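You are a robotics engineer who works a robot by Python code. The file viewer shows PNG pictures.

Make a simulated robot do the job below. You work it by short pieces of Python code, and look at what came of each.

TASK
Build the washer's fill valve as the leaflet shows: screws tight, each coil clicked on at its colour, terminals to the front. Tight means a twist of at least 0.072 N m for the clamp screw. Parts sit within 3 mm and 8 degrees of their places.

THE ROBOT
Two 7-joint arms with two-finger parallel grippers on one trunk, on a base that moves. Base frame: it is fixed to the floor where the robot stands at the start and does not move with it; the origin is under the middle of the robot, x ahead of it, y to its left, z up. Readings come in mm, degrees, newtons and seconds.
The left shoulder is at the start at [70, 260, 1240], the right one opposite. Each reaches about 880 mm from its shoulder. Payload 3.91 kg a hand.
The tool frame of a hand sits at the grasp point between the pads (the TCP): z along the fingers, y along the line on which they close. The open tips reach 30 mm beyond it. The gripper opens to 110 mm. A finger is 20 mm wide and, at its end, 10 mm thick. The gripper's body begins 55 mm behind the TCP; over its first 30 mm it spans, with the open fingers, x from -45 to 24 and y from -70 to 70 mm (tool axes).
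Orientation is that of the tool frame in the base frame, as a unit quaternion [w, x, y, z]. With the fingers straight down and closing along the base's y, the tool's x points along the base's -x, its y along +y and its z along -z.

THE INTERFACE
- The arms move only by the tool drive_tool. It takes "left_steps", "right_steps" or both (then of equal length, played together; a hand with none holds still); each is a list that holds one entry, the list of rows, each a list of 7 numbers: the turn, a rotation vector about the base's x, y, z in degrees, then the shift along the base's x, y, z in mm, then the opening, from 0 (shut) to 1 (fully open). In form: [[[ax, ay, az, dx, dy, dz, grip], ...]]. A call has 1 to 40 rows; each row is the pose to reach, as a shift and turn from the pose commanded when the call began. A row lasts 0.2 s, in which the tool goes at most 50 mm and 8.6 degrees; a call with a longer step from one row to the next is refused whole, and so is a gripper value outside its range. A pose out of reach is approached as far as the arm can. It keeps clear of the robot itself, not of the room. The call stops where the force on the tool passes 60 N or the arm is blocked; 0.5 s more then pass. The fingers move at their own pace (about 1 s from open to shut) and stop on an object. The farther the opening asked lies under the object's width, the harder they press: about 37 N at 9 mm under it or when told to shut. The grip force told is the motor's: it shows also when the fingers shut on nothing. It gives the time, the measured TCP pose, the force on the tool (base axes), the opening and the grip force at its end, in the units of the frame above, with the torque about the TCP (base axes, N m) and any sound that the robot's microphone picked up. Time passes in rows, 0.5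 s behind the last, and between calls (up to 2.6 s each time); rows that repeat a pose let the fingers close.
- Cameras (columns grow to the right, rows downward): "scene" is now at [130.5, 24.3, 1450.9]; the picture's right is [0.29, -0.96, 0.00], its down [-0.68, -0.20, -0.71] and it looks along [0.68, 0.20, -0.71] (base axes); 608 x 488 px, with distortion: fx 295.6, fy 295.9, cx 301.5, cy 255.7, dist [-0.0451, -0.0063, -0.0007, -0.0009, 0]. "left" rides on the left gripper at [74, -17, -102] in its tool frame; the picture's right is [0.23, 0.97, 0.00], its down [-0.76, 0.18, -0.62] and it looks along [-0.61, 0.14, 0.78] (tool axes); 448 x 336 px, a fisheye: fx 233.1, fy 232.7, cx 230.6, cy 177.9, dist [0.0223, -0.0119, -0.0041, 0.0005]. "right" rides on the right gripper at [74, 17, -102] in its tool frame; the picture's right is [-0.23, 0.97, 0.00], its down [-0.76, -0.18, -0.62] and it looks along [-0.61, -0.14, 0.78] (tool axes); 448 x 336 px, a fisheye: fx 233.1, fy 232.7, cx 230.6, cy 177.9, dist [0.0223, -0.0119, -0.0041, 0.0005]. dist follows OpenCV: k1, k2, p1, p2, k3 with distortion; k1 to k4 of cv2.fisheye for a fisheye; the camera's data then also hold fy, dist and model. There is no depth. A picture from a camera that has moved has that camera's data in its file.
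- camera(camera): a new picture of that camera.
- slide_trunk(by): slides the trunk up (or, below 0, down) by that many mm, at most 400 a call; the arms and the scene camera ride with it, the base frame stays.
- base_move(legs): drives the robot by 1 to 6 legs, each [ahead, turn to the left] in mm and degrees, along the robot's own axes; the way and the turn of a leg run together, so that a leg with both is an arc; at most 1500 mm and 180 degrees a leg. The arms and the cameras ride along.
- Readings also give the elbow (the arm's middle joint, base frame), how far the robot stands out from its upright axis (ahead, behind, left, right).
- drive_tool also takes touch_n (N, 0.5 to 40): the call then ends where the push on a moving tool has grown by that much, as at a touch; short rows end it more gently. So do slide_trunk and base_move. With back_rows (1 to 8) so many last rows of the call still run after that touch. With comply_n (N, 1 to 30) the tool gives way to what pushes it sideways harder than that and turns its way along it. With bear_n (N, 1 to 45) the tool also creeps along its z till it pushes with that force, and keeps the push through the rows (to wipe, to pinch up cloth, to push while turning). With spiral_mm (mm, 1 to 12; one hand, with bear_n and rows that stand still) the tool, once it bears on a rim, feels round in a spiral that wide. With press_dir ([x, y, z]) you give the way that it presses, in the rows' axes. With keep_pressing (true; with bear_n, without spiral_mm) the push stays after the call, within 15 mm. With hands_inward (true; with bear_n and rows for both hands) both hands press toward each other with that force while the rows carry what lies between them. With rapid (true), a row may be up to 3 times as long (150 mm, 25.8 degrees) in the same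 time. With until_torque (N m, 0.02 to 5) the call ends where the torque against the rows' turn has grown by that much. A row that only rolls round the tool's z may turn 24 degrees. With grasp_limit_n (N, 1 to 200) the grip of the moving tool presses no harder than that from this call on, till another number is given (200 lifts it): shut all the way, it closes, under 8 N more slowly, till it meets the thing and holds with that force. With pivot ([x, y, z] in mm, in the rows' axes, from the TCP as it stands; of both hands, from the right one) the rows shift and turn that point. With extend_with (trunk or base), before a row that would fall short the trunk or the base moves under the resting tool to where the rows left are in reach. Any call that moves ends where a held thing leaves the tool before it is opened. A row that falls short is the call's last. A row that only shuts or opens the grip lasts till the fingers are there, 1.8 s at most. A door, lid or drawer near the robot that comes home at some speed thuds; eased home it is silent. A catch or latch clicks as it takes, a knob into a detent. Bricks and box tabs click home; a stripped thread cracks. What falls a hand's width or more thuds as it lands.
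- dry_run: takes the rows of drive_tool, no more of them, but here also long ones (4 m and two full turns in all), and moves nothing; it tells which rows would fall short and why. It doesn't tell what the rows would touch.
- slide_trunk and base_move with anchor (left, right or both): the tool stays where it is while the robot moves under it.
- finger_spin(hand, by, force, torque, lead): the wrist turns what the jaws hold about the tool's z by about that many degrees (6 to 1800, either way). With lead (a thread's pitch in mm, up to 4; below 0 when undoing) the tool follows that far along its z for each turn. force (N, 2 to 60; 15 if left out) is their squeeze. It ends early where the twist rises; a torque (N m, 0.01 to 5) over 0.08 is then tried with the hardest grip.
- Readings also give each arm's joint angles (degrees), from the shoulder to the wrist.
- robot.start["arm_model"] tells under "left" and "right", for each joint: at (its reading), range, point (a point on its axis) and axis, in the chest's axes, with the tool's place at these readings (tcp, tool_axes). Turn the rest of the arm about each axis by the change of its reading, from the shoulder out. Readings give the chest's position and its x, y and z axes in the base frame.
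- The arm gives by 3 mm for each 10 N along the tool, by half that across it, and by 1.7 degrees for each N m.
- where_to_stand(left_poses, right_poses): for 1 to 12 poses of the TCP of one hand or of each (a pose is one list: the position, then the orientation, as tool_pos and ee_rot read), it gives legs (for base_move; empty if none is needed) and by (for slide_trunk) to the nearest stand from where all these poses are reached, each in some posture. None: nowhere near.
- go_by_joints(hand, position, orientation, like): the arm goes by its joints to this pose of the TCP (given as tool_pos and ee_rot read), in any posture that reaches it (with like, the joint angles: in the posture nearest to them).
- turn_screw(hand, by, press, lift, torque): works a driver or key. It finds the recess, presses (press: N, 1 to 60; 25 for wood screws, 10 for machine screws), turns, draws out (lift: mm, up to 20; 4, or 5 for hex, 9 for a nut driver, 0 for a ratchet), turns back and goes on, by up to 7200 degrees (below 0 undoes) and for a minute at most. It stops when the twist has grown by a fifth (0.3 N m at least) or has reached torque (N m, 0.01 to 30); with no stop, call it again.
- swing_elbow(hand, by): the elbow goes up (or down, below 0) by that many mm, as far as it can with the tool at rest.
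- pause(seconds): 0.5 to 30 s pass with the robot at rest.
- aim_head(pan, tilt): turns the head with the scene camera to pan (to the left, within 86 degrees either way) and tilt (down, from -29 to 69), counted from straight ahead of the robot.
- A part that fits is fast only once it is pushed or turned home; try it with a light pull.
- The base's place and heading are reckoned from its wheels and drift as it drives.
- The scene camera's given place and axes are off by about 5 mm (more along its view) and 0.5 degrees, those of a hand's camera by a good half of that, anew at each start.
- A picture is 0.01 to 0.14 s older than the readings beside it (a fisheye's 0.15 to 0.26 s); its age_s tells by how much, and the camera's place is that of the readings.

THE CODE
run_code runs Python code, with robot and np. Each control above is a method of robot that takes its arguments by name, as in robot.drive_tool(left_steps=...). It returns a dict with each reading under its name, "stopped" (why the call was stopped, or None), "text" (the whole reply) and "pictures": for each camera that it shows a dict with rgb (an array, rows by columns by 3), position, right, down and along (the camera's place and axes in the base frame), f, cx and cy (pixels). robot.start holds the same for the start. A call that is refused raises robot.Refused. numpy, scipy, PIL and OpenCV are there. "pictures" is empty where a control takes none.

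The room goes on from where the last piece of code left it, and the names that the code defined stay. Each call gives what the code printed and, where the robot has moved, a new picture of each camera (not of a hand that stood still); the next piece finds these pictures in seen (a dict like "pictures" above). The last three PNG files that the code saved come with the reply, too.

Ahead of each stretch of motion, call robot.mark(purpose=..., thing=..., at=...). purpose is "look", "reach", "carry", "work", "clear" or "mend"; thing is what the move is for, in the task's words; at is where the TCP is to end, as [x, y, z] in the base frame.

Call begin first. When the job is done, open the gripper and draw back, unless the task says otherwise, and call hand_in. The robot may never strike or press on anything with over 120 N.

Request:
begin()

```text
The code runs in /workdir/runs/start0.
time: 0.0
left_tool_pos: [460.2, 392.3, 1121.2]
left_ee_rot: [0.0, 0.0, 1.0, 0.0]
left_force: [-0.1, -0.4, -0.4]
left_ft_torque: [0.02, -0.04, -0.02]
left_opening: 109.9
left_grip_force: 0.0
left_joint angles: [-31.8, 140.6, 25.1, 115.0, -54.8, 29.3, 150.0]
left_elbow: [255.2, 489.9, 1480.1]
right_tool_pos: [316.5, -14.8, 1188.8]
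right_ee_rot: [0.001, 0.0, 1.0, 0.0]
right_force: [0.4, -0.5, -0.5]
right_ft_torque: [0.01, 0.01, 0.07]
right_opening: 110.0
right_grip_force: 0.0
right_joint angles: [121.7, 3.0, -75.1, 124.0, -83.6, 34.9, -142.7]
right_elbow: [389.3, -249.5, 1445.8]
trunk travel left (down, up): [-750.0, 190.0]
robot x, y, heading: [0.2, 1.2, 0.1]
stands out: [513.0, 284.0, 573.0, 327.0]
chest position: [0.2, 0.3, 1239.8]
chest axes: [[1.0, 0.0, -0.0002], [0.0, 1.0, -0.0002], [0.0002, 0.0002, 1.0]]
head pan, tilt: [16.6, 45.0]
at 0 s; pictures: scene, right, left
```

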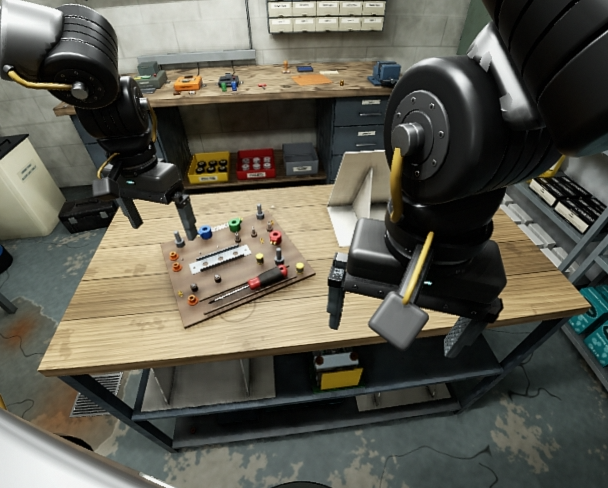

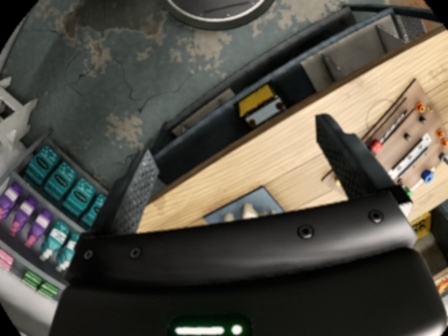

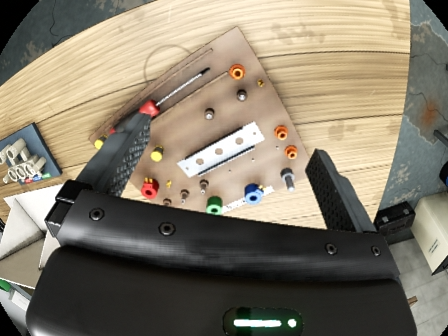

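```python
from PIL import Image
import cv2, json
print(robot.start.keys())
for k,v in robot.start['pictures'].items():
    print(k,{a:(b if a!='rgb' else b.shape) for a,b in v.items()})
print(robot.start['arm_model'])
def save(img,name,box=None,s=3):
    im=Image.fromarray(img)
    if box: im=im.crop(box)
    im=im.resize((int(im.width*s),int(im.height*s)),Image.LANCZOS)
    im.save(name)
P=robot.start['pictures']
save(P['scene']['rgb'],'a.png',(140,180,340,340),6)
save(P['left']['rgb'],'b.png',(0,0,340,260),4)
save(P['right']['rgb'],'c.png',None,3)
```

```text
dict_keys(['stopped', 'text', 'time', 'left_tool_pos', 'left_ee_rot', 'left_force', 'left_ft_torque', 'left_opening', 'left_grip_force', 'left_joint angles', 'left_elbow', 'right_tool_pos', 'right_ee_rot', 'right_force', 'right_ft_torque', 'right_opening', 'right_grip_force', 'right_joint angles', 'right_elbow', 'trunk travel left (down, up)', 'robot x, y, heading', 'stands out', 'chest position', 'chest axes', 'head pan, tilt', 'pictures', 'arm_model'])
scene {'position': array([ 130.5,   24.3, 1450.9]), 'right': array([ 2.865e-01, -9.581e-01,  1.000e-04]), 'down': array([-0.6777, -0.2027, -0.7069]), 'along': array([ 0.6773,  0.2024, -0.7073]), 'f': 295.6, 'cx': 301.5, 'cy': 255.7, 'fy': 295.9, 'dist': array([-0.0451, -0.0063, -0.0007, -0.0009,  0.    ]), 'model': 'radial', 'age_s': 0.047, 'rgb': (488, 608, 3)}
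right {'position': array([ 241.8,    2.3, 1291.3]), 'right': array([2.276e-01, 9.738e-01, 6.000e-04]), 'down': array([ 0.7615, -0.1783,  0.6231]), 'along': array([ 0.6069, -0.1414, -0.7821]), 'f': 233.1, 'cx': 230.6, 'cy': 177.9, 'fy': 232.7, 'dist': array([ 0.0223, -0.0119, -0.0041,  0.0005]), 'model': 'fisheye', 'age_s': 0.246, 'rgb': (336, 448, 3)}
left {'position': array([ 387.3,  375.4, 1222.9]), 'right': array([-2.261e-01,  9.741e-01,  8.000e-04]), 'down': array([0.7625, 0.1765, 0.6224]), 'along': array([ 0.6062,  0.1415, -0.7827]), 'f': 233.1, 'cx': 230.6, 'cy': 177.9, 'fy': 232.7, 'dist': array([ 0.0223, -0.0119, -0.0041,  0.0005]), 'model': 'fisheye', 'age_s': 0.186, 'rgb': (336, 448, 3)}
{'left': {'at': [-31.82, 140.63, 25.12, 115.02, -54.76, 29.34, 149.97], 'range': [[-66.0, 170.0], [-23.0, 147.0], [-147.0, 147.0], [2.0, 144.0], [-84.0, 84.0], [-115.0, 115.0], [-172.0, 172.0]], 'point': [[69.8, 187.6, 0.1], [69.8, 259.9, 0.1], [116.1, 331.9, 74.7], [252.3, 489.8, 241.0], [427.3, 372.0, 139.5], [460.2, 391.0, 71.9], [460.2, 391.1, 16.9]], 'axis': [[0.0, -1.0, -0.0002], [0.8497, 0.0001, -0.5272], [-0.4075, -0.6342, -0.657], [0.058, 0.7, -0.7117], [-0.7547, -0.4359, -0.4902], [-0.5003, 0.8659, 0.0002], [-0.0001, -0.0003, 1.0]], 'slides': [False, False, False, False, False, False, False], 'tcp': [460.3, 391.1, -118.1], 'tool_axes': [[-1.0, 0.0002, -0.0001], [0.0002, 1.0, 0.0003], [0.0001, 0.0003, -1.0]]}, 'right': {'at': [121.73, 2.98, -75.11, 124.01, -83.65, 34.92, -142.72], 'range': [[-66.0, 170.0], [-23.0, 147.0], [-147.0, 147.0], [2.0, 144.0], [-84.0, 84.0], [-115.0, 115.0], [-172.0, 172.0]], 'point': [[69.8, -188.0, 0.1], [69.8, -260.4, 0.0], [166.2, -266.3, 59.7], [388.3, -250.1, 206.4], [280.5, -42.3, 203.1], [315.9, -15.4, 139.6], [315.9, -15.4, 84.6]], 'axis':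 [[0.0, -1.0, -0.0002], [0.526, 0.0001, -0.8505], [0.8493, -0.0521, 0.5253], [-0.5197, -0.2567, 0.8148], [0.6524, 0.4966, 0.5726], [-0.6057, 0.7957, 0.0001], [0.0001, 0.0002, -1.0]], 'slides': [False, False, False, False, False, False, False], 'tcp': [315.9, -15.4, -50.4], 'tool_axes': [[-1.0, -0.0001, -0.0001], [-0.0001, 1.0, 0.0002], [0.0001, 0.0002, -1.0]]}}
at 0 s; pictures: a.png, b.png, c.png
```

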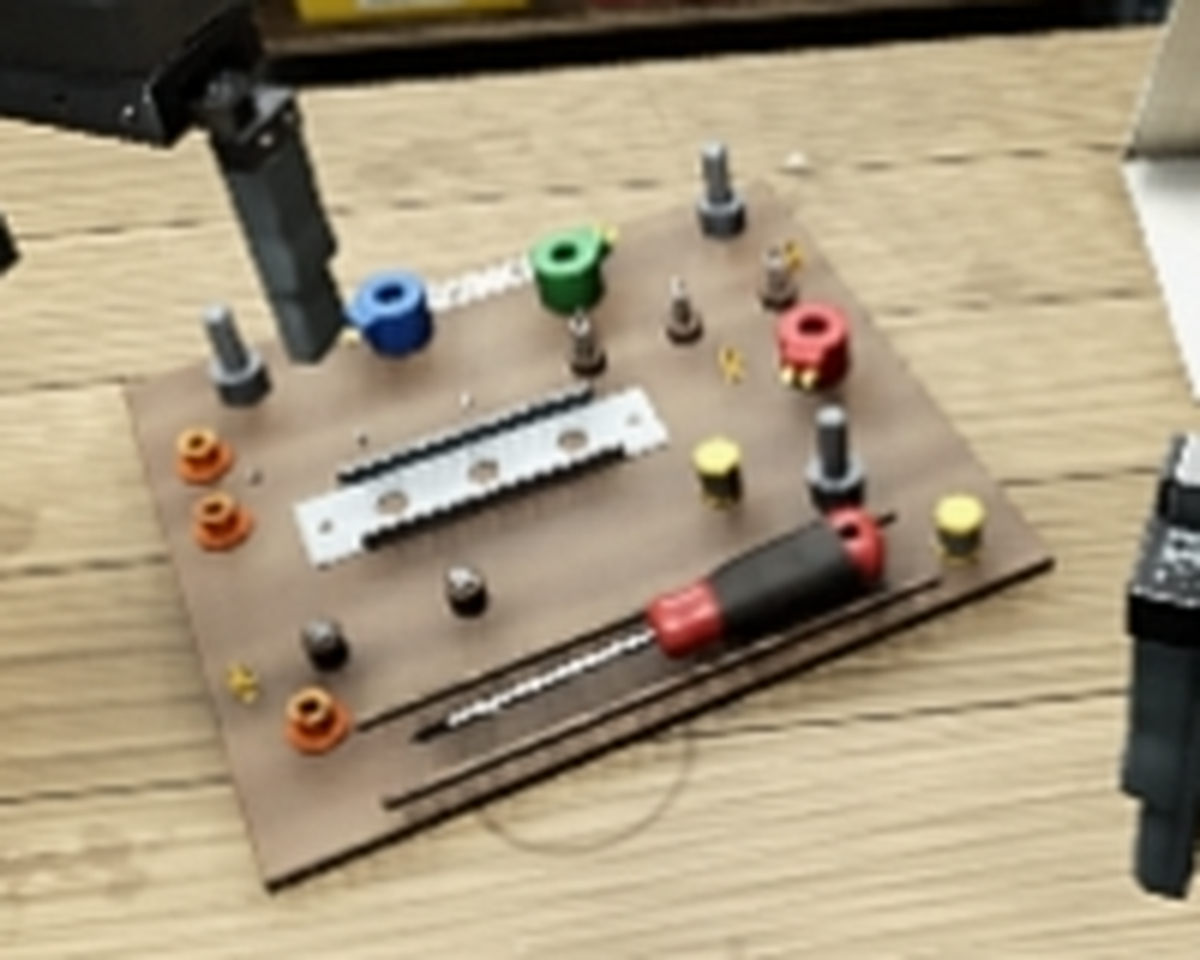

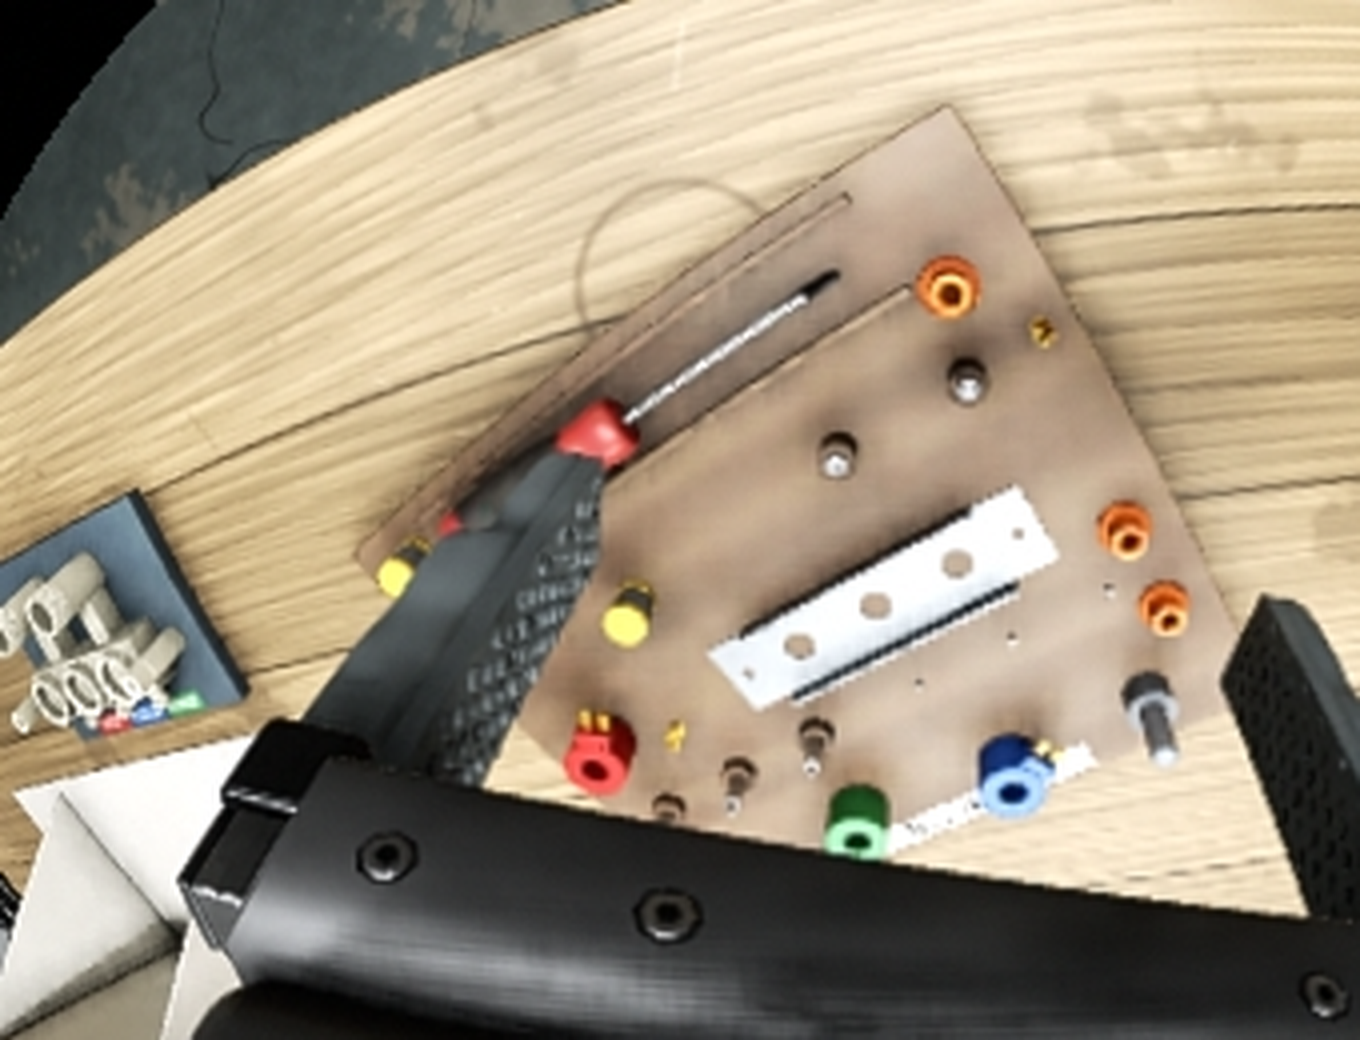

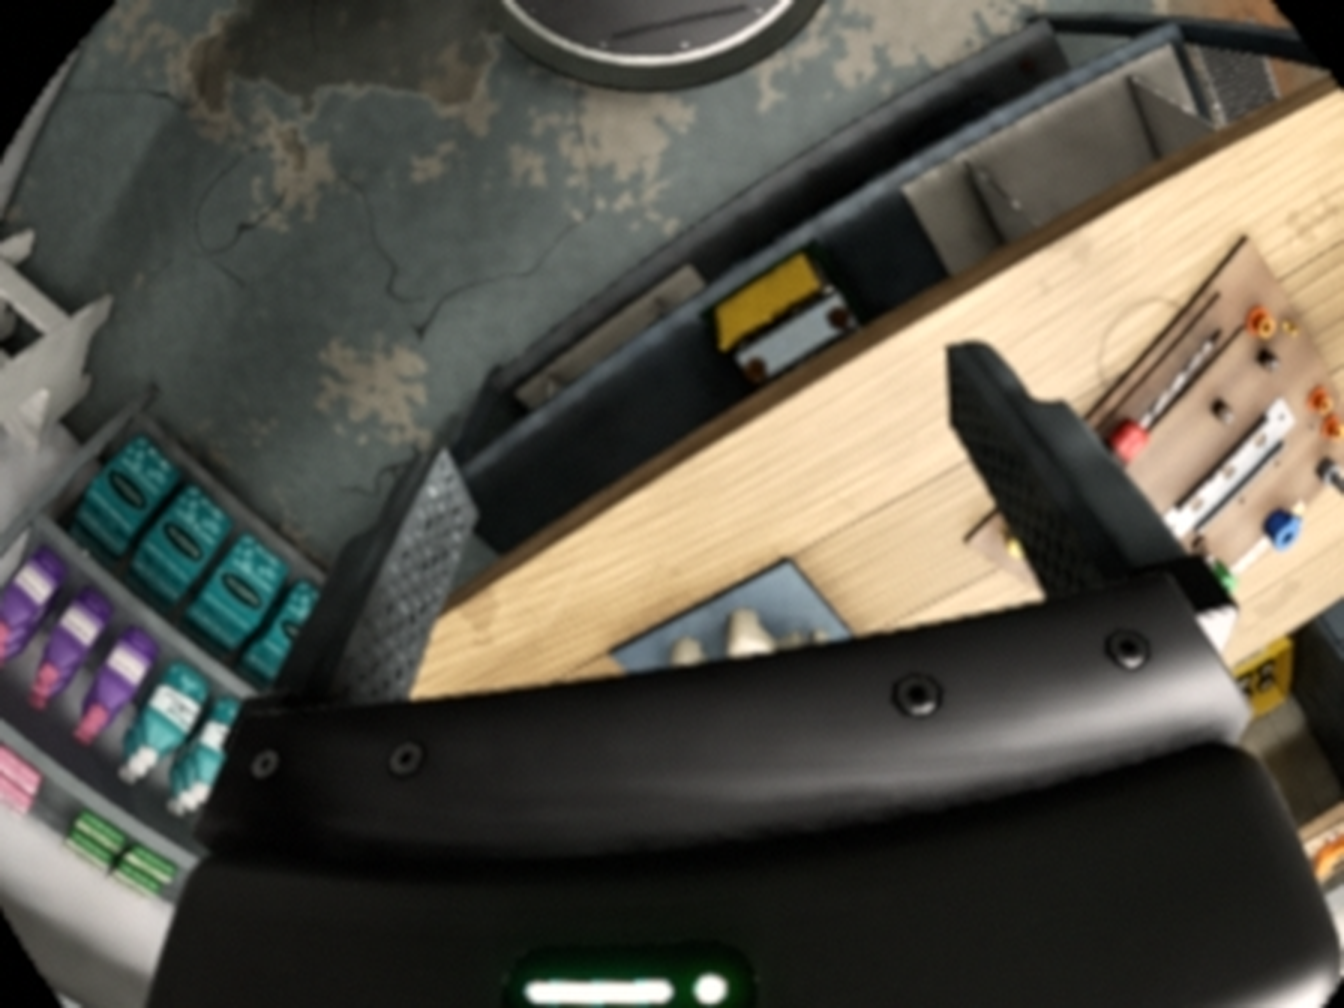

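```python
from scipy.spatial.transform import Rotation as R
from scipy.optimize import least_squares
def Kof(c): return np.array([[c['f'],0,c['cx']],[0,c.get('fy',c['f']),c['cy']],[0,0,1.]])
def Rof(c):
    M=np.array([c['right'],c['down'],c['along']]).T
    u,s,vt=np.linalg.svd(M); return u@vt
def ray(c,uv):
    p=np.array(uv,float).reshape(-1,1,2)
    if c['model']=='fisheye': n=cv2.fisheye.undistortPoints(p,Kof(c),np.array(c['dist'],float))
    else: n=cv2.undistortPointsIter(p,Kof(c),np.array(c['dist'],float),None,None,(3,50,1e-9))
    n=n.reshape(-1,2); d=np.c_[n,np.ones(len(n))]@Rof(c).T
    d/=np.linalg.norm(d,axis=1)[:,None]
    return d[0] if np.ndim(uv)==1 else d
def proj(c,X):
    X=np.array(X,float); q=(X.reshape(-1,3)-c['position'])@Rof(c)
    if c['model']=='fisheye':
        r=np.hypot(q[:,0],q[:,1])+1e-12; th=np.arctan2(r,q[:,2]); k=c['dist']
        td=th*(1+k[0]*th**2+k[1]*th**4+k[2]*th**6+k[3]*th**8)
        uv=np.c_[c['f']*td*q[:,0]/r+c['cx'],c['fy']*td*q[:,1]/r+c['cy']]
    else:
        uv,_=cv2.projectPoints(q.reshape(-1,1,3),np.zeros(3),np.zeros(3),Kof(c),np.array(c['dist'],float)); uv=uv.reshape(-1,2)
    return uv[0] if X.ndim==1 else uv
def onz(c,uv,z):
    d=ray(c,uv); p=np.array(c['position'])
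    if d.ndim==1: return p+d*(z-p[2])/d[2]
    return p+d*((z-p[2])/d[:,2])[:,None]
def tri(obs):
    A=np.zeros((3,3));b=np.zeros(3)
    for c,uv in obs:
        d=ray(c,uv);M=np.eye(3)-np.outer(d,d);A+=M;b+=M@c['position']
    X=np.linalg.solve(A,b)
    return X,[np.round(proj(c,X)-uv,1) for c,uv in obs]
np.set_printoptions(precision=1,suppress=True,linewidth=150)
S0=P['scene'];L0=P['left'];R0=P['right']
sa=lambda x,y:(140+x/6-.5,180+y/6-.5)
lb=lambda x,y:(x/4-.5,y/4-.5)
for n,a,b in [('corner',(268,884),(946,104)),('corner2',(1052,562),(356,549)),('hole1',(392,500),(957,564)),('hole2',(483,469),(876,605)),('hole3',(572,439),(800,647)),('yel',(717,455),(626,624)),('red',(815,325),(594,769)),('blue',(393,292),(1013,792)),('green',(563,252),(857,841)),('or',(310,703),(952,294)),('tube',(217,313),(1167,757))]:
    print(n,tri([(S0,sa(*a)),(L0,lb(*b))]))
save(S0['rgb'],'a.png',(300,130,520,300),5)
save(L0['rgb'],'b.png',(0,100,110,300),6)
```

```text
corner (array([394.5, 383.8, 864.3]), [array([-0.8,  0.4]), array([-1. ,  0.8])])
corner2 (array([637.8, 141.1, 858.4]), [array([-0.8,  1.9]), array([-1. ,  2.5])])
hole1 (array([578.2, 432.5, 873.9]), [array([-0.8,  0.9]), array([-1.1,  1.6])])
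hole2 (array([608.3, 403. , 872.1]), [array([-0.8,  1.2]), array([-1. ,  1.9])])
hole3 (array([640.2, 373.6, 869.4]), [array([-0.6,  1.2]), array([-0.8,  1.8])])
yel (array([632. , 295. , 888.4]), [array([-0.7,  1.5]), array([-0.9,  2.2])])
red (array([723.3, 281.5, 891.1]), [array([-0.5,  1.8]), array([-0.7,  2.5])])
blue (array([686. , 488. , 893.8]), [array([-0.6,  1.4]), array([-0.8,  2.2])])
green (array([737.1, 420.2, 894.4]), [array([-0.4,  1.5]), array([-0.5,  2.2])])
or (array([462.2, 401.2, 884. ]), [array([-1. ,  0.7]), array([-1.4,  1.3])])
tube (array([627.2, 541. , 917.6]), [array([-0.7,  0.9]), array([-0.9,  1.5])])
at 0 s; pictures: a.png, b.png
```

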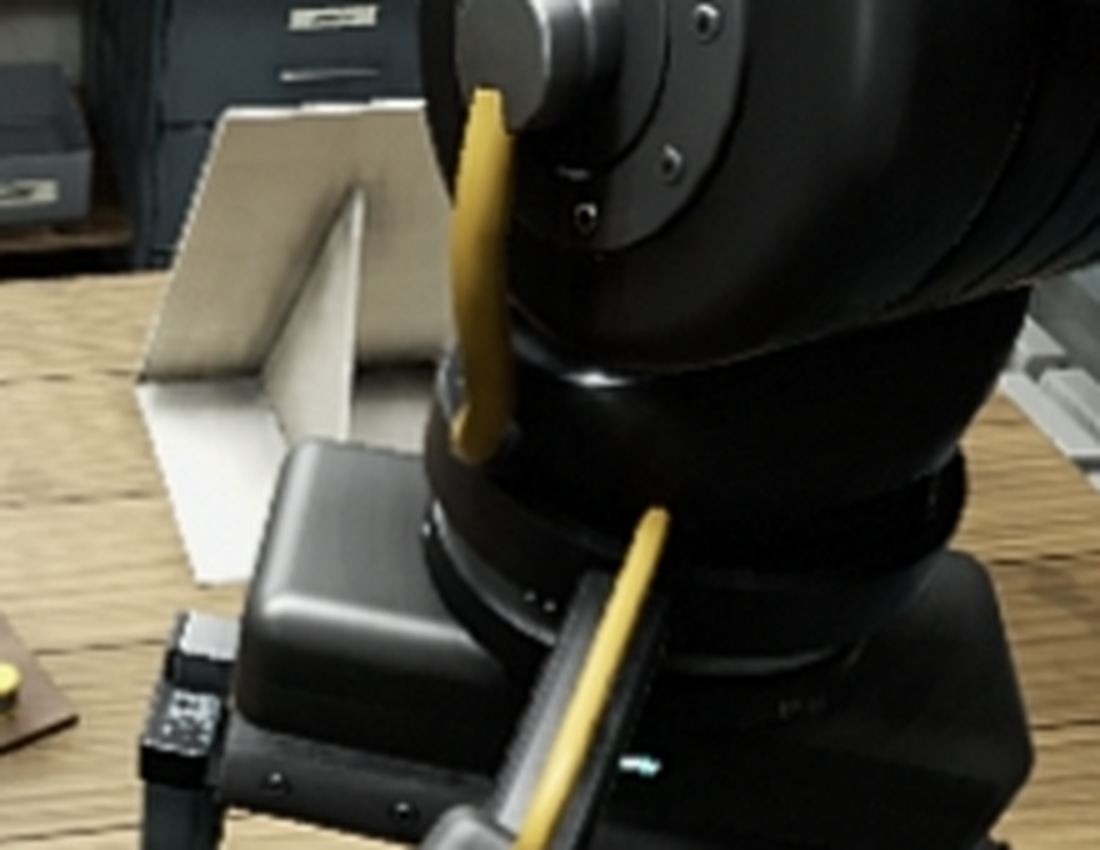

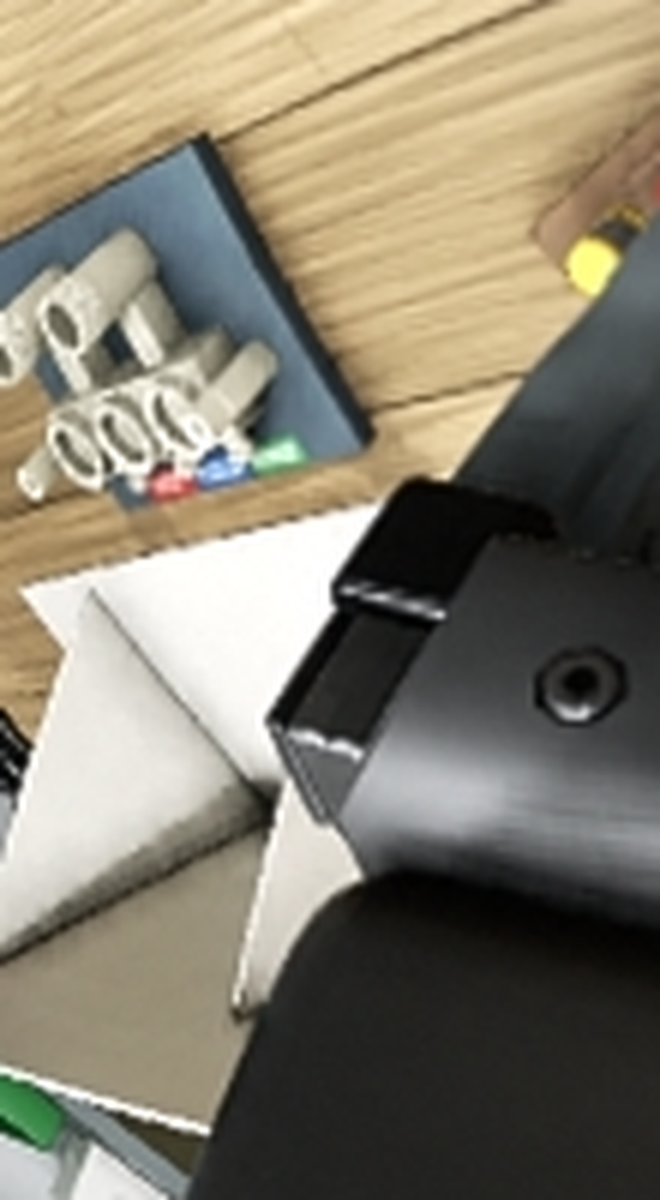

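```python
zt=856
for n,uv in [('tbl near left',(39,370)),('near right',(591,309)),('far left',(117,203)),('far edge',(330,185)),('right edge',(500,208)),('stand nl',(339.5,246)),('stand fl',(328,206)),]:
    print(n,onz(S0,uv,zt))
for n,uv in [('bench foot',(190,200)),('bench foot2',(325,185)),('bin',(20,258)),('bin2',(62,228)),('toolbox',(75,230)),('shelf r',(575,345)),('shelf r',(607,400)),('leg',(175,450)),('leg r',(470,407))]:
    print(n,onz(S0,uv,0))
for n,uv in [('bench2 l',(55,110)),('bench2 r',(395,88))]:
    print(n,onz(S0,uv,900))
print(onz(L0,(205/6,100+133/6),865),onz(L0,(370/6,100+440/6),865))
save(S0['rgb'],'a.png',None,2.5)
```

```text
tbl near left [209.4 631.5 856. ]
near right [ 727.1 -566.   856. ]
far left [765.2 896.  856. ]
far edge [1089.7  199.3  856. ]
right edge [1124.3 -403.4  856. ]
stand nl [770.8  98.9 856. ]
stand fl [956.5 176.4 856. ]
bench foot [1893.9 1554.5    0. ]
bench foot2 [2456.5  495.     0. ]
bin [ 912.  2382.1    0. ]
bin2 [1271.1 2349.6    0. ]
toolbox [1282.3 2222.1    0. ]
shelf r [ 1281.8 -1224.9     0. ]
shelf r [  983.7 -1305.2     0. ]
leg [241.1 620.5   0. ]
leg r [ 785.  -606.3    0. ]
bench2 l [1385.6 1880.   900. ]
bench2 r [2275.8   42.4  900. ]
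[611.5   3.5 865. ] [739.8  54.5 865. ]
at 0 s; pictures: a.png
```

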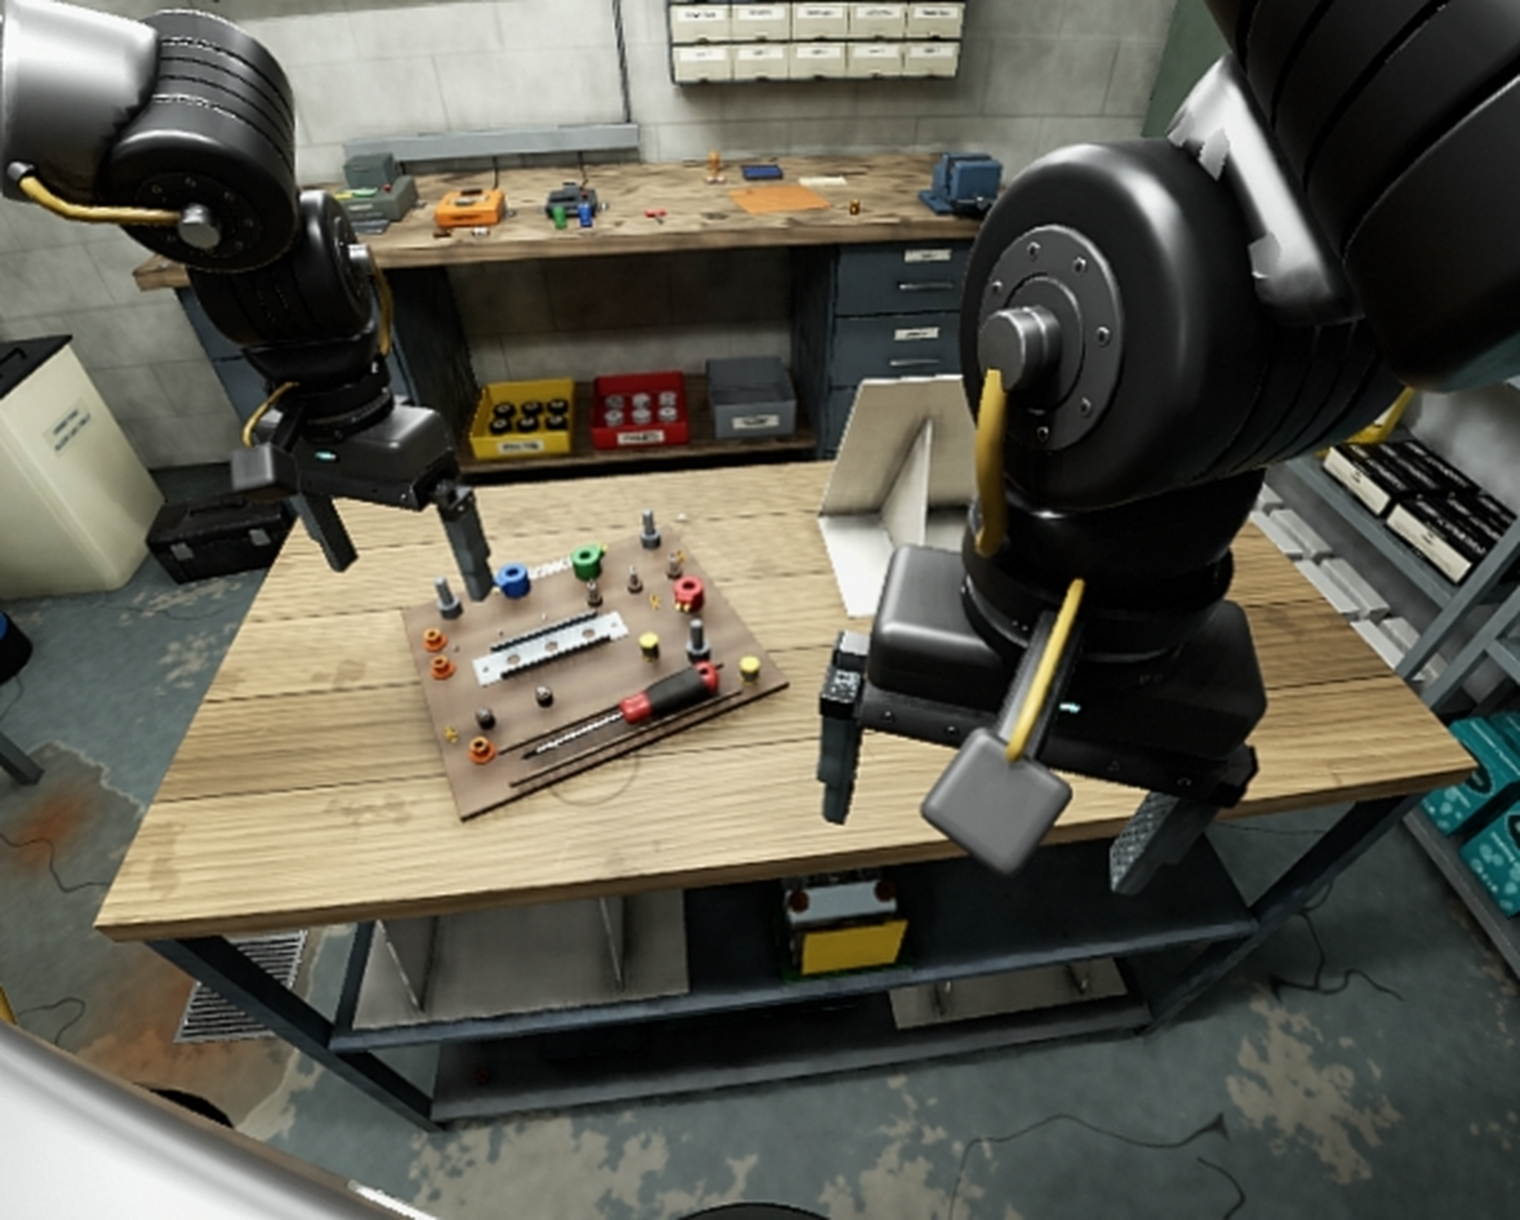

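```python
ST=dict(robot.start)
def upd(r):
    global ST
    for k,v in r.items():
        if k not in('pictures',): ST[k]=v
    return r
def q2R(q): return R.from_quat([q[1],q[2],q[3],q[0]])
def R2q(r):
    x,y,z,w=r.as_quat(); return [w,x,y,z]
def pose(h): return np.array(ST[h+'_tool_pos'],float),q2R(ST[h+'_ee_rot'])
DOWN=q2R([0,0,1,0])
def down(yaw): return R.from_euler('z',yaw,degrees=True)*DOWN
GR={'left':1.,'right':1.}
def mkrows(h,wps,vmax=45,wmax=8.0,start=None,g0=None,ease=True):
    # wps: list of (pos,rot,grip); piecewise path, eased at both ends
    p0,r0=start if start else pose(h); g=GR[h] if g0 is None else g0
    pts=[(p0,r0,g)]
    for p,r,gg in wps:
        pts.append((np.array(p,float) if p is not None else pts[-1][0], r if r is not None else pts[-1][1], gg if gg is not None else pts[-1][2]))
    L=[max(np.linalg.norm(b[0]-a[0])/vmax,np.degrees((b[1]*a[1].inv()).magnitude())/wmax,0.3) for a,b in zip(pts,pts[1:])]
    rows=[]
    for i,(a,b,l) in enumerate(zip(pts,pts[1:],L)):
        n=int(np.ceil(l-1e-6)); ts=list(np.arange(1,n+1)/n)
        if ease and i==len(L)-1 and l>1.5: ts=ts[:-1]+[1-0.35/n,1]
        rv=(b[1]*a[1].inv()).as_rotvec()
        for t in ts:
            r=R.from_rotvec(rv*t)*a[1]
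            rows.append(list(np.degrees((r*r0.inv()).as_rotvec()))+list(a[0]+(b[0]-a[0])*t-p0)+[float(np.clip(a[2]+(b[2]-a[2])*t,0,1))])
    return [[float(x) for x in r] for r in rows]
def brief(r,h):
    p,rot=pose(h)
    print(h,'t=%.1f'%r['time'],'pos',p,'rot',np.round(np.degrees((rot*DOWN.inv()).as_rotvec()),1),'F',r.get(h+'_force'),'T',r.get(h+'_ft_torque'),'open',r.get(h+'_opening'),'gf',r.get(h+'_grip_force'),'stop:',r['stopped'])
def go(h,wps,vmax=45,wmax=8.0,hold=0,full=False,**kw):
    rows=mkrows(h,wps,vmax,wmax); rows+= [rows[-1]]*hold
    r=upd(robot.drive_tool(**{h+'_steps':[rows]},**kw)); GR[h]=rows[-1][6]
    brief(r,h)
    if full: print(r['text'])
    return r
def dry(h,wps,**kw):
    rows=mkrows(h,wps,vmax=400,wmax=60,ease=False)
    r=robot.dry_run(**{h+'_steps':[rows]}); print(r['text']); return r
dry('right',[((430,-330,1150),down(0),1)])
robot.mark(purpose='look',thing='valve body and leaflet',at=[430,-330,1150])
r=go('right',[((430,-330,1150),down(0),1)],full=True)
```

```text
right hand would fall short: row 1 (row 1: joint 7 at its end (1 is at the shoulder); short by 120.0 mm and 0.0 degrees; another posture of the arm reaches the last pose; with extend_with the robot looks for a place from which the rows are in reach)
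right t=2.1 pos [ 389.2 -220.8 1163.8] rot [-0.1  0.  -0.5] F [0.3, 0.3, 0.2] T [0.0, 0.02, -0.02] open 110.0 gf 0.1 stop: None
time: 2.1
left_tool_pos: [460.1, 390.2, 1121.5]
left_ee_rot: [0.0, 0.0, 1.0, 0.0]
left_force: [0.5, 0.2, 0.1]
left_ft_torque: [0.01, 0.0, 0.0]
left_opening: 109.9
left_grip_force: 0.0
left_joint angles: [-31.7, 140.7, 25.1, 115.0, -54.8, 29.5, 149.9]
left_elbow: [254.6, 492.3, 1480.8]
right_tool_pos: [389.2, -220.8, 1163.8]
right_ee_rot: [0.0, 0.004, 1.0, -0.001]
right_force: [0.3, 0.3, 0.2]
right_ft_torque: [0.0, 0.02, -0.02]
right_opening: 110.0
right_grip_force: 0.1
right_joint angles: [133.2, 35.1, -105.3, 132.3, -73.7, 32.8, -172.5]
right_elbow: [313.3, -451.8, 1461.0]
right hand out of reach, approached as far as the arm can: row 6 (row 6: joint 7 at its end (1 is at the shoulder); short by 33.0 mm and 0.0 degrees)
right joints allow a turn about the tool's z of: [340.0, 0.0]
trunk travel left (down, up): [-750.0, 190.0]
robot x, y, heading: [0.2, 1.2, 0.1]
stands out: [513.0, 284.0, 571.0, 526.0]
chest position: [0.5, -0.8, 1238.9]
chest axes: [[1.0, -0.0001, -0.0002], [0.0001, 1.0, 0.0004], [0.0002, -0.0004, 1.0]]
head pan, tilt: [16.6, 45.0]
at 2 s; pictures: scene, right
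```

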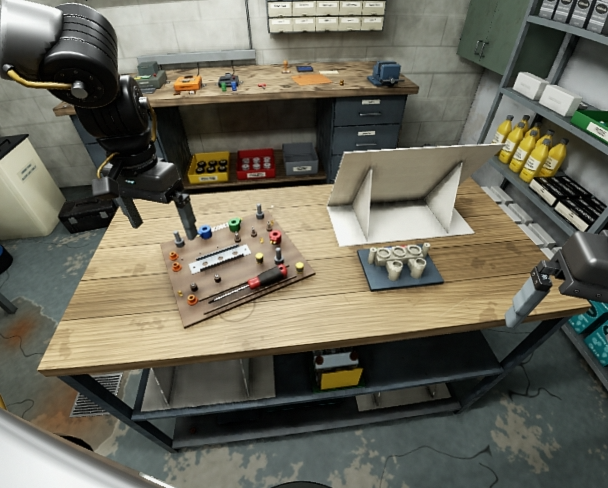

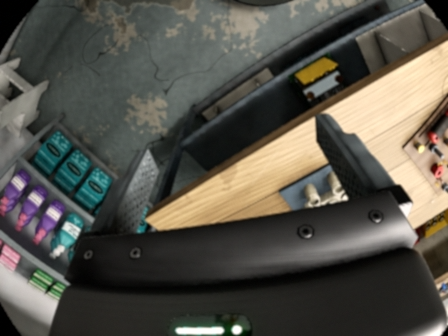

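```python
S1=seen['scene'];R1=seen['right']
save(S1['rgb'],'a.png',(310,130,520,300),6)
save(S1['rgb'],'b.png',(345,235,455,300),12)
for n,uv in [('base nl',(339.5,246)),('base nr',(474,233)),('base fl',(327,206)),('base fr',(452,198)),('jig nl',(372,291)),('jig nr',(443,282)),('jig fl',(356,251)),('jig fr',(427,245))]:
    print(n,onz(S1,uv,858))
for z in (950,1000,1050,1100):
    print(z,onz(S1,(345,152),z),onz(S1,(505,144),z))
```

```text
base nl [767.6  98.  858. ]
base nr [ 947.2 -295.   858. ]
base fl [951.3 178.4 858. ]
base fr [1130.7 -240.   858. ]
jig nl [627.2 -14.5 858. ]
jig nr [ 710.  -191.4  858. ]
jig fl [760.5  48.2 858. ]
jig fr [ 846.5 -150.6  858. ]
950 [1176.7  167.6  950. ] [1456.4 -440.8  950. ]
1000 [1072.1  153.2 1000. ] [1323.8 -394.3 1000. ]
1050 [ 967.5  138.8 1050. ] [1191.2 -347.9 1050. ]
1100 [ 862.8  124.4 1100. ] [1058.6 -301.5 1100. ]
at 2 s; pictures: a.png, b.png
```

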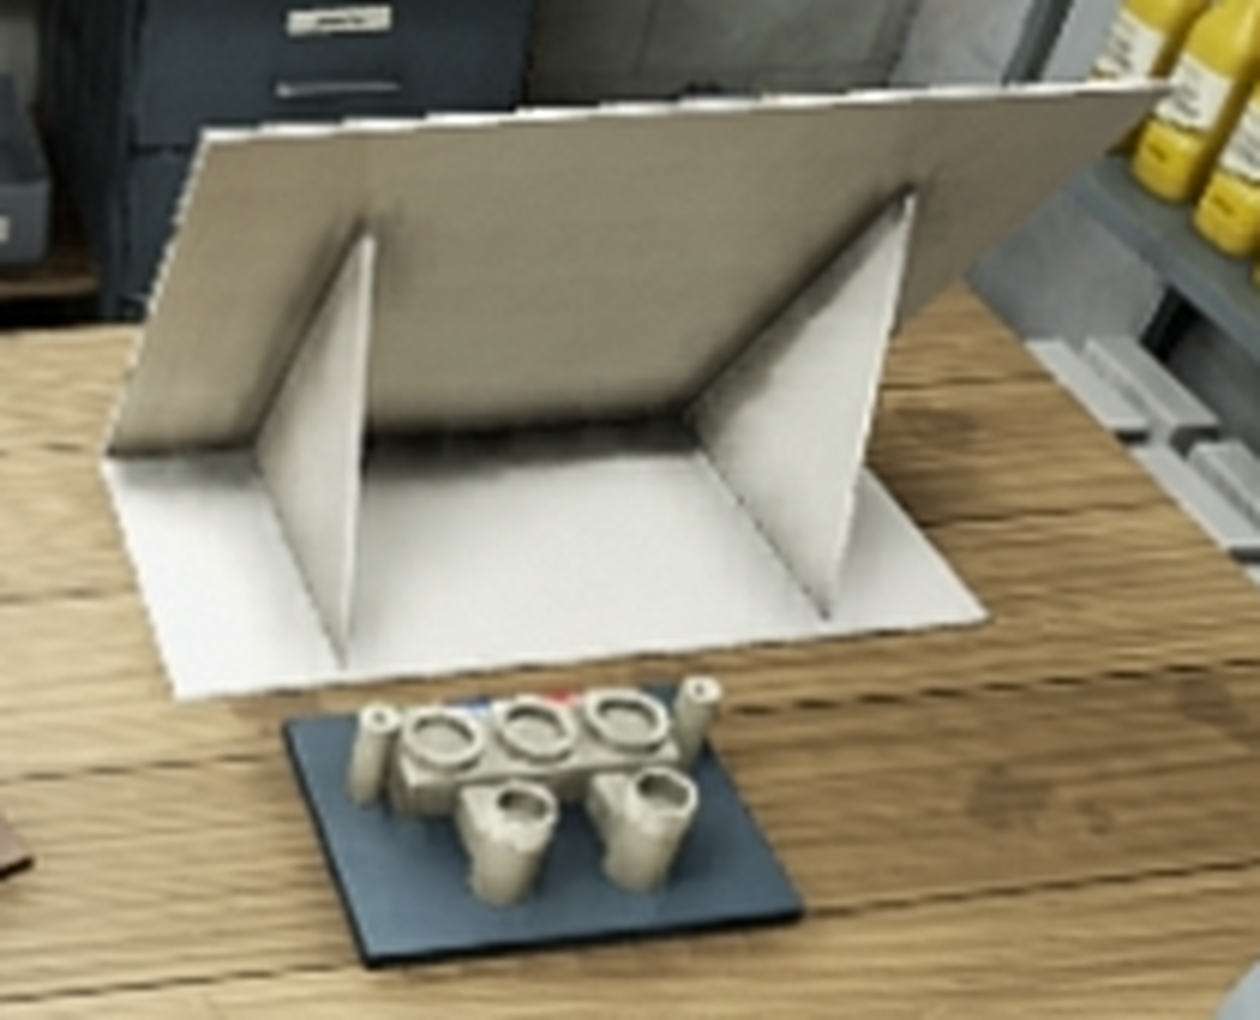

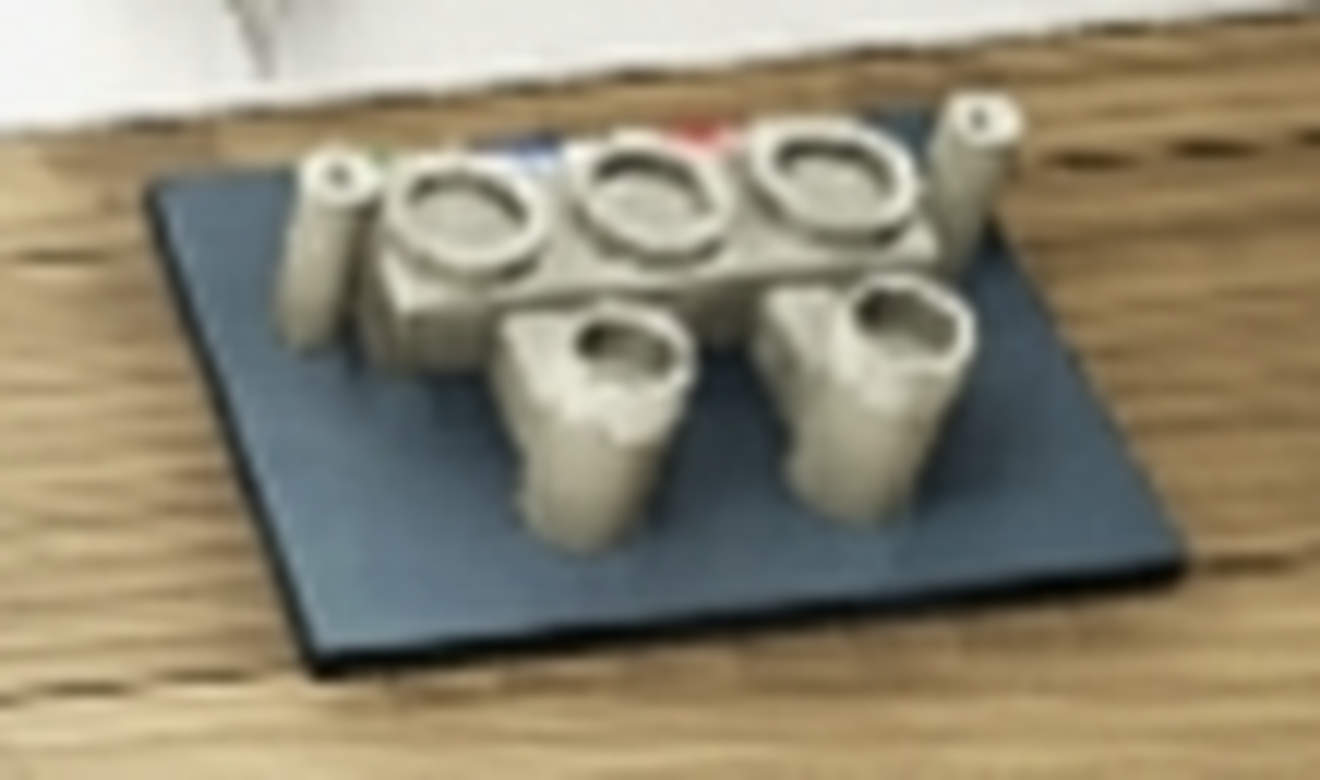

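```python
AM=robot.start['arm_model']
def fk(h,q,links=False):
    m=AM[h]; Rm=np.eye(3); t=np.zeros(3); pts=[]
    for i in range(7):
        p=np.array(m['point'][i]); a=np.array(m['axis'][i]); a=a/np.linalg.norm(a)
        pts.append(Rm@p+t)
        Ri=cv2.Rodrigues(a*np.radians(q[i]-m['at'][i]))[0]
        t=t+Rm@(p-Ri@p); Rm=Rm@Ri
    P_=Rm@np.array(m['tcp'])+t; RR=Rm@np.array(m['tool_axes']).T
    return (P_,RR,np.array(pts)) if links else (P_,RR)
def chest(): return np.array(ST['chest position']),np.array(ST['chest axes']).T
cp,cR=chest()
for h in('left','right'):
    p,RR,pts=fk(h,ST[h+'_joint angles'],True); print(h,cR@p+cp,ST[h+'_tool_pos'],cR@pts[3]+cp,ST[h+'_elbow'])
    print(np.linalg.norm(np.diff(pts,axis=0),axis=1))
    p,RR,pts=fk(h,[0]*7,True); print(pts,p,RR)
for z in (100,200,300): print(z,onz(R0,(222,29),z),onz(R0,(170,3),z),onz(R0,(272,3),z),onz(S0,(300,482),z))
for z in (0,): print(onz(S0,(175,450),z),onz(S0,(460,412),z))
print(tri([(S0,(324,377)),(R0,(264,105))]))
```

```text
left [ 460.7  390.2 1121.8] [460.1, 390.2, 1121.5] [ 252.5  488.5 1480.7] [254.6, 492.3, 1480.8]
[ 72.3 113.5 266.7 234.1  77.5  55. ]
[[  69.8  187.6    0.1]
 [  69.8  259.9    0.1]
 [  69.8  259.9 -113.4]
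 [ 100.8  259.9 -378.4]
 [  69.8  260.  -610.4]
 [  69.9  260.  -687.9]
 [  69.8  260.  -742.9]] [  69.9  259.9 -877.9] [[-1. -0.  0.]
 [-0.  1.  0.]
 [-0.  0. -1.]]
right [ 388.6 -221.2 1162.8] [389.2, -220.8, 1163.8] [ 314.1 -454.4 1456.4] [313.3, -451.8, 1461.0]
[ 72.4 113.5 266.7 234.1  77.5  55. ]
[[  69.8 -188.     0.1]
 [  69.7 -260.4    0.1]
 [  69.8 -260.4 -113.4]
 [ 100.9 -260.3 -378.3]
 [  70.  -260.2 -610.3]
 [  69.9 -260.1 -687.8]
 [  69.9 -260.1 -742.8]] [  69.9 -260.1 -877.8] [[-1. -0.  0.]
 [-0.  1.  0.]
 [-0.  0. -1.]]
100 [275.5 -46.8 100. ] [  75.1 -250.8  100. ] [193.2 212.6 100. ] [280.3  74.1 100. ]
200 [272.7 -42.7 200. ] [  89.1 -229.5  200. ] [197.3 194.9 200. ] [269.2  70.4 200. ]
300 [269.9 -38.6 300. ] [ 103.1 -208.3  300. ] [201.4 177.3 300. ] [258.1  66.8 300. ]
[241.1 620.5   0. ] [ 749.3 -558.5    0. ]
(array([1015.2,  121.3, -653.9]), [array([-0.3, -0.5]), array([-0.3, -0.2])])
at 2 s; pictures: none, as the robot has not moved
```

```python
from scipy.optimize import minimize
TH=23.5
Dv=np.array([np.cos(np.radians(TH)),np.sin(np.radians(TH)),0]); Sv=np.array([Dv[1],-Dv[0],0])
def ds(p): return np.array([np.dot(p,Dv),np.dot(p,Sv),p[2]])
def DS(d,s,z): return d*Dv+s*Sv+np.array([0,0,z])
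for p in [(951,178,858),(1131,-240,858),(863,124,1100),(1059,-301,1100),(627,-14,858),(846,-150,858),(394,384,860),(638,141,860),(627,541,900)]: print(ds(np.array(p,float)))
# camera mount from the readings
def mount(h,c,p,r): return r.inv().apply(c['position']-p), r.as_matrix().T@Rof(c)
MT={h:mount(h,P[h],np.array(robot.start[h+'_tool_pos']),q2R(robot.start[h+'_ee_rot'])) for h in('left','right')}
print(MT)
NOM={'left':(np.array([74,-17,-102.]),MT['left'][1]),'right':(np.array([74,17,-102.]),MT['right'][1])}
def camat(h,p,Rm):
    c=dict(P[h]); c['position']=p+Rm@NOM[h][0]; M=Rm@NOM[h][1]; c['right'],c['down'],c['along']=M.T; return c
def pproj(c,X):
    q=(np.array(X).reshape(-1,3)-c['position'])@np.array([c['right'],c['down'],c['along']]).T
    r=np.hypot(q[:,0],q[:,1])+1e-9; th=np.arctan2(r,q[:,2]); return np.c_[c['f']*th*q[:,0]/r+c['cx'],c['f']*th*q[:,1]/r+c['cy']]
pan=np.array([DS(945+(830-945)*v,215+455*u,858+250*v) for v in(0,.5,1) for u in(0,.5,1)])
pn=np.cos(np.radians(25))*Dv+np.array([0,0,np.sin(np.radians(25))])
def viewcost(q,h,cpos,cR_,dbg=False):
    p,RR,pts=fk(h,q,True); p=cR_@p+cpos; RR=cR_@RR; pts=pts@cR_.T+cpos
    c=camat(h,p,RR); uv=pproj(c,pan)
    hh=np.linalg.norm(uv[0:3]-uv[3:6],axis=1).min(); ww=np.linalg.norm(uv[[0,1,3,4]]-uv[[1,2,4,5]],axis=1).min()
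    pen=0
    lim=np.interp(uv[:,0],[0,100,150,305,330,448],[130,130,195,215,150,190])
    pen+=np.sum(np.maximum(0,uv[:,1]-lim)**2+np.maximum(0,8-uv[:,1])**2+np.maximum(0,np.hypot(uv[:,0]-230,uv[:,1]-178)-220)**2)*.02
    tips=[p+RR@np.array([0,y,30]) for y in(-65,65)]
    cl=min((t-pan[0])@pn for t in tips); pen+=max(0,70-cl)**2
    link=np.array([pts[3]+(pts[5]-pts[3])*t for t in np.linspace(0,1,8)]+[pts[5]+(p-pts[5])*t for t in (.3,.6)])
    dd=np.hypot(link@Dv-830,link[:,2]-1110).min(); pen+=max(0,130-dd)**2
    if dbg: print('cam',ds(c['position']),'tcp',ds(p),'px',round(hh*2),round(ww*2),'clear',round(cl),round(dd),'pen',round(pen,1))
    return -min(hh/136,ww/228)*200-hh*.1+pen
rng=np.random.default_rng(0); best={}
bn=[(a+6,b-6) for a,b in AM['left']['range']]; bn[3]=(12,138)
for phi,s0 in [(0,300),(0,500),(-23.5,400),(-23.5,550),(-45,450)]:
  for tz in (1240,1340):
    cpos=DS(137,s0,tz); cR_=R.from_euler('z',TH+phi,degrees=True).as_matrix(); b=None
    for k in range(6):
        q0=np.array([rng.uniform(*x) for x in bn]); q0[3]=20
        o=minimize(viewcost,q0,args=('left',cpos,cR_),bounds=bn,method='L-BFGS-B',options={'maxiter':60})
        if b is None or o.fun<b.fun:b=o
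    print(phi,s0,tz,round(b.fun),b.x); viewcost(b.x,'left',cpos,cR_,True); best[phi,s0,tz]=b.x
```

```text
[943.1 216.  858. ]
[941.5 671.1 858. ]
[ 840.9  230.4 1100. ]
[ 851.1  698.3 1100. ]
[569.4 262.9 858. ]
[716.  474.9 858. ]
[ 514.4 -195.   860. ]
[641.3 125.1 860. ]
[ 790.7 -246.1  900. ]
{'left': (array([  72.9,  -16.9, -101.7]), array([[ 0.2, -0.8, -0.6],
       [ 1. ,  0.2,  0.1],
       [-0. , -0.6,  0.8]])), 'right': (array([  74.5,   17.1, -102.6]), array([[-0.2, -0.8, -0.6],
       [ 1. , -0.2, -0.1],
       [-0. , -0.6,  0.8]]))}
0 300 1240 -69 [  94.2   -9.5   29.    12.   -41.6  -94.3 -129.2]
cam [ 942.2  186.  1291.5] tcp [ 883.5  251.5 1199.7] px 88 148 clear 70 162 pen 0.1
0 300 1340 -54 [ 83.5 -15.7  25.7  27.5  66.4 -81.3 -97.9]
cam [ 812.5  104.2 1238.7] tcp [ 909.5  166.  1184.4] px 69 115 clear 70 151 pen 0.1
0 500 1240 -74 [ 98.2  -9.2  17.7  12.2  48.1 -94.9 166. ]
cam [ 940.5  261.9 1292.8] tcp [ 902.7  345.9 1205.2] px 95 171 clear 70 172 pen 0.2
0 500 1340 -73 [  94.    14.1 -141.    12.    19.9   94.1   -5.4]
cam [ 954.3  195.6 1285.8] tcp [ 871.7  252.9 1208. ] px 94 157 clear 70 163 pen 0.2
-23.5 400 1240 -75 [-50.2 141.   13.9  55.5  19.8  77.4  -9. ]
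cam [ 986.6  215.2 1308.5] tcp [ 902.1  258.2 1223.8] px 97 163 clear 91 190 pen 0.8
-23.5 400 1340 -90 [  88.    14.5    8.9   12.     0.  -109.   163.3]
cam [1044.6  315.8 1284.1] tcp [ 953.7  310.  1195.4] px 119 199 clear 113 210 pen 3.4
-23.5 550 1240 -75 [ 125.2   45.8 -120.4   56.3  -77.9   34.4  -28.4]
cam [ 952.1  265.8 1289.9] tcp [ 910.5  348.5 1202.6] px 96 173 clear 74 175 pen 0.7
-23.5 550 1340 -85 [113.   24.3 140.7  40.9  77.9  58.   54.9]
cam [ 980.1  289.7 1277.8] tcp [ 893.5  314.3 1188. ] px 110 196 clear 76 169 pen 1.3
-45 450 1240 -65 [ 112.5   77.8 -141.    22.    75.3  109.    -4.8]
cam [ 999.8  176.8 1289.2] tcp [ 955.9  204.6 1173.1] px 97 141 clear 88 170 pen 1.4
-45 450 1340 -100 [-56.1 138.8 -11.   49.9 -31.4  80.7 -48.8]
cam [1057.1  336.  1265.5] tcp [ 956.   329.5 1188.6] px 128 215 clear 113 212 pen 0.9
at 2 s; pictures: none, as the robot has not moved
```

```python
pan=np.array([DS(943+(838-943)*v,216+455*u,858+250*v) for v in(0,.5,1) for u in(0,.5,1)])
for phi,s0,tz in [(-45,350,1340),(-45,350,1400),(-60,380,1340),(-60,380,1400),(-75,400,1340)]:
    cpos=DS(137,s0,tz); cR_=R.from_euler('z',TH+phi,degrees=True).as_matrix(); b=None
    for k in range(8):
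        q0=np.clip(np.array([-50,130,-11,30,-20,85,-45])+rng.normal(size=7)*[15,15,40,10,30,10,40],*np.array(bn).T)
        o=minimize(viewcost,q0,args=('left',cpos,cR_),bounds=bn,method='SLSQP',options={'maxiter':150})
        if b is None or o.fun<b.fun:b=o
    print(phi,s0,tz,round(b.fun),b.x); viewcost(b.x,'left',cpos,cR_,True); best[phi,s0,tz]=b.x
    p,RR=fk('left',b.x); RR=cR_@RR; print('  tool axes (d,s,z) x',ds(RR[:,0]).round(2).tolist(),'z',ds(RR[:,2]).round(2).tolist())
```

```text
-45 350 1340 -98 [-60.  141.  -12.9  48.9  19.2  81.6   1.6]
cam [1057.8  317.8 1252.3] tcp [ 954.1  316.8 1178.7] px 126 211 clear 111 204 pen 1.0
  tool axes (d,s,z) x [0.88, 0.4, -0.24] z [-0.32, 0.13, -0.94]
-45 350 1400 -97 [-60.  140.9  -8.7  60.9  -3.5  68.  -13.9]
cam [1037.2  305.7 1251.8] tcp [ 935.4  309.4 1175.6] px 125 209 clear 96 188 pen 0.9
  tool axes (d,s,z) x [0.91, 0.33, -0.23] z [-0.29, 0.12, -0.95]
-60 380 1340 -106 [-60.  129.8 -28.1  41.1   8.7  90.5  -5.1]
cam [1095.5  370.2 1231.6] tcp [ 986.5  356.  1167.6] px 138 235 clear 132 225 pen 2.6
  tool axes (d,s,z) x [0.87, 0.28, -0.39] z [-0.38, -0.09, -0.92]
-60 380 1400 -104 [-60.  130.7 -27.5  52.5   1.   77.8  -9.6]
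cam [1076.9  363.5 1240.8] tcp [ 969.8  352.5 1173.2] px 135 232 clear 121 214 pen 2.2
  tool axes (d,s,z) x [0.9, 0.25, -0.37] z [-0.36, -0.09, -0.93]
-75 400 1340 -109 [-60.  105.9 -34.6  19.9   5.4 104.6 -17.2]
cam [1121.4  381.3 1213.9] tcp [1008.4  364.7 1158.2] px 144 241 clear 145 242 pen 3.4
  tool axes (d,s,z) x [0.83, 0.31, -0.46] z [-0.45, -0.09, -0.89]
at 2 s; pictures: none, as the robot has not moved
```

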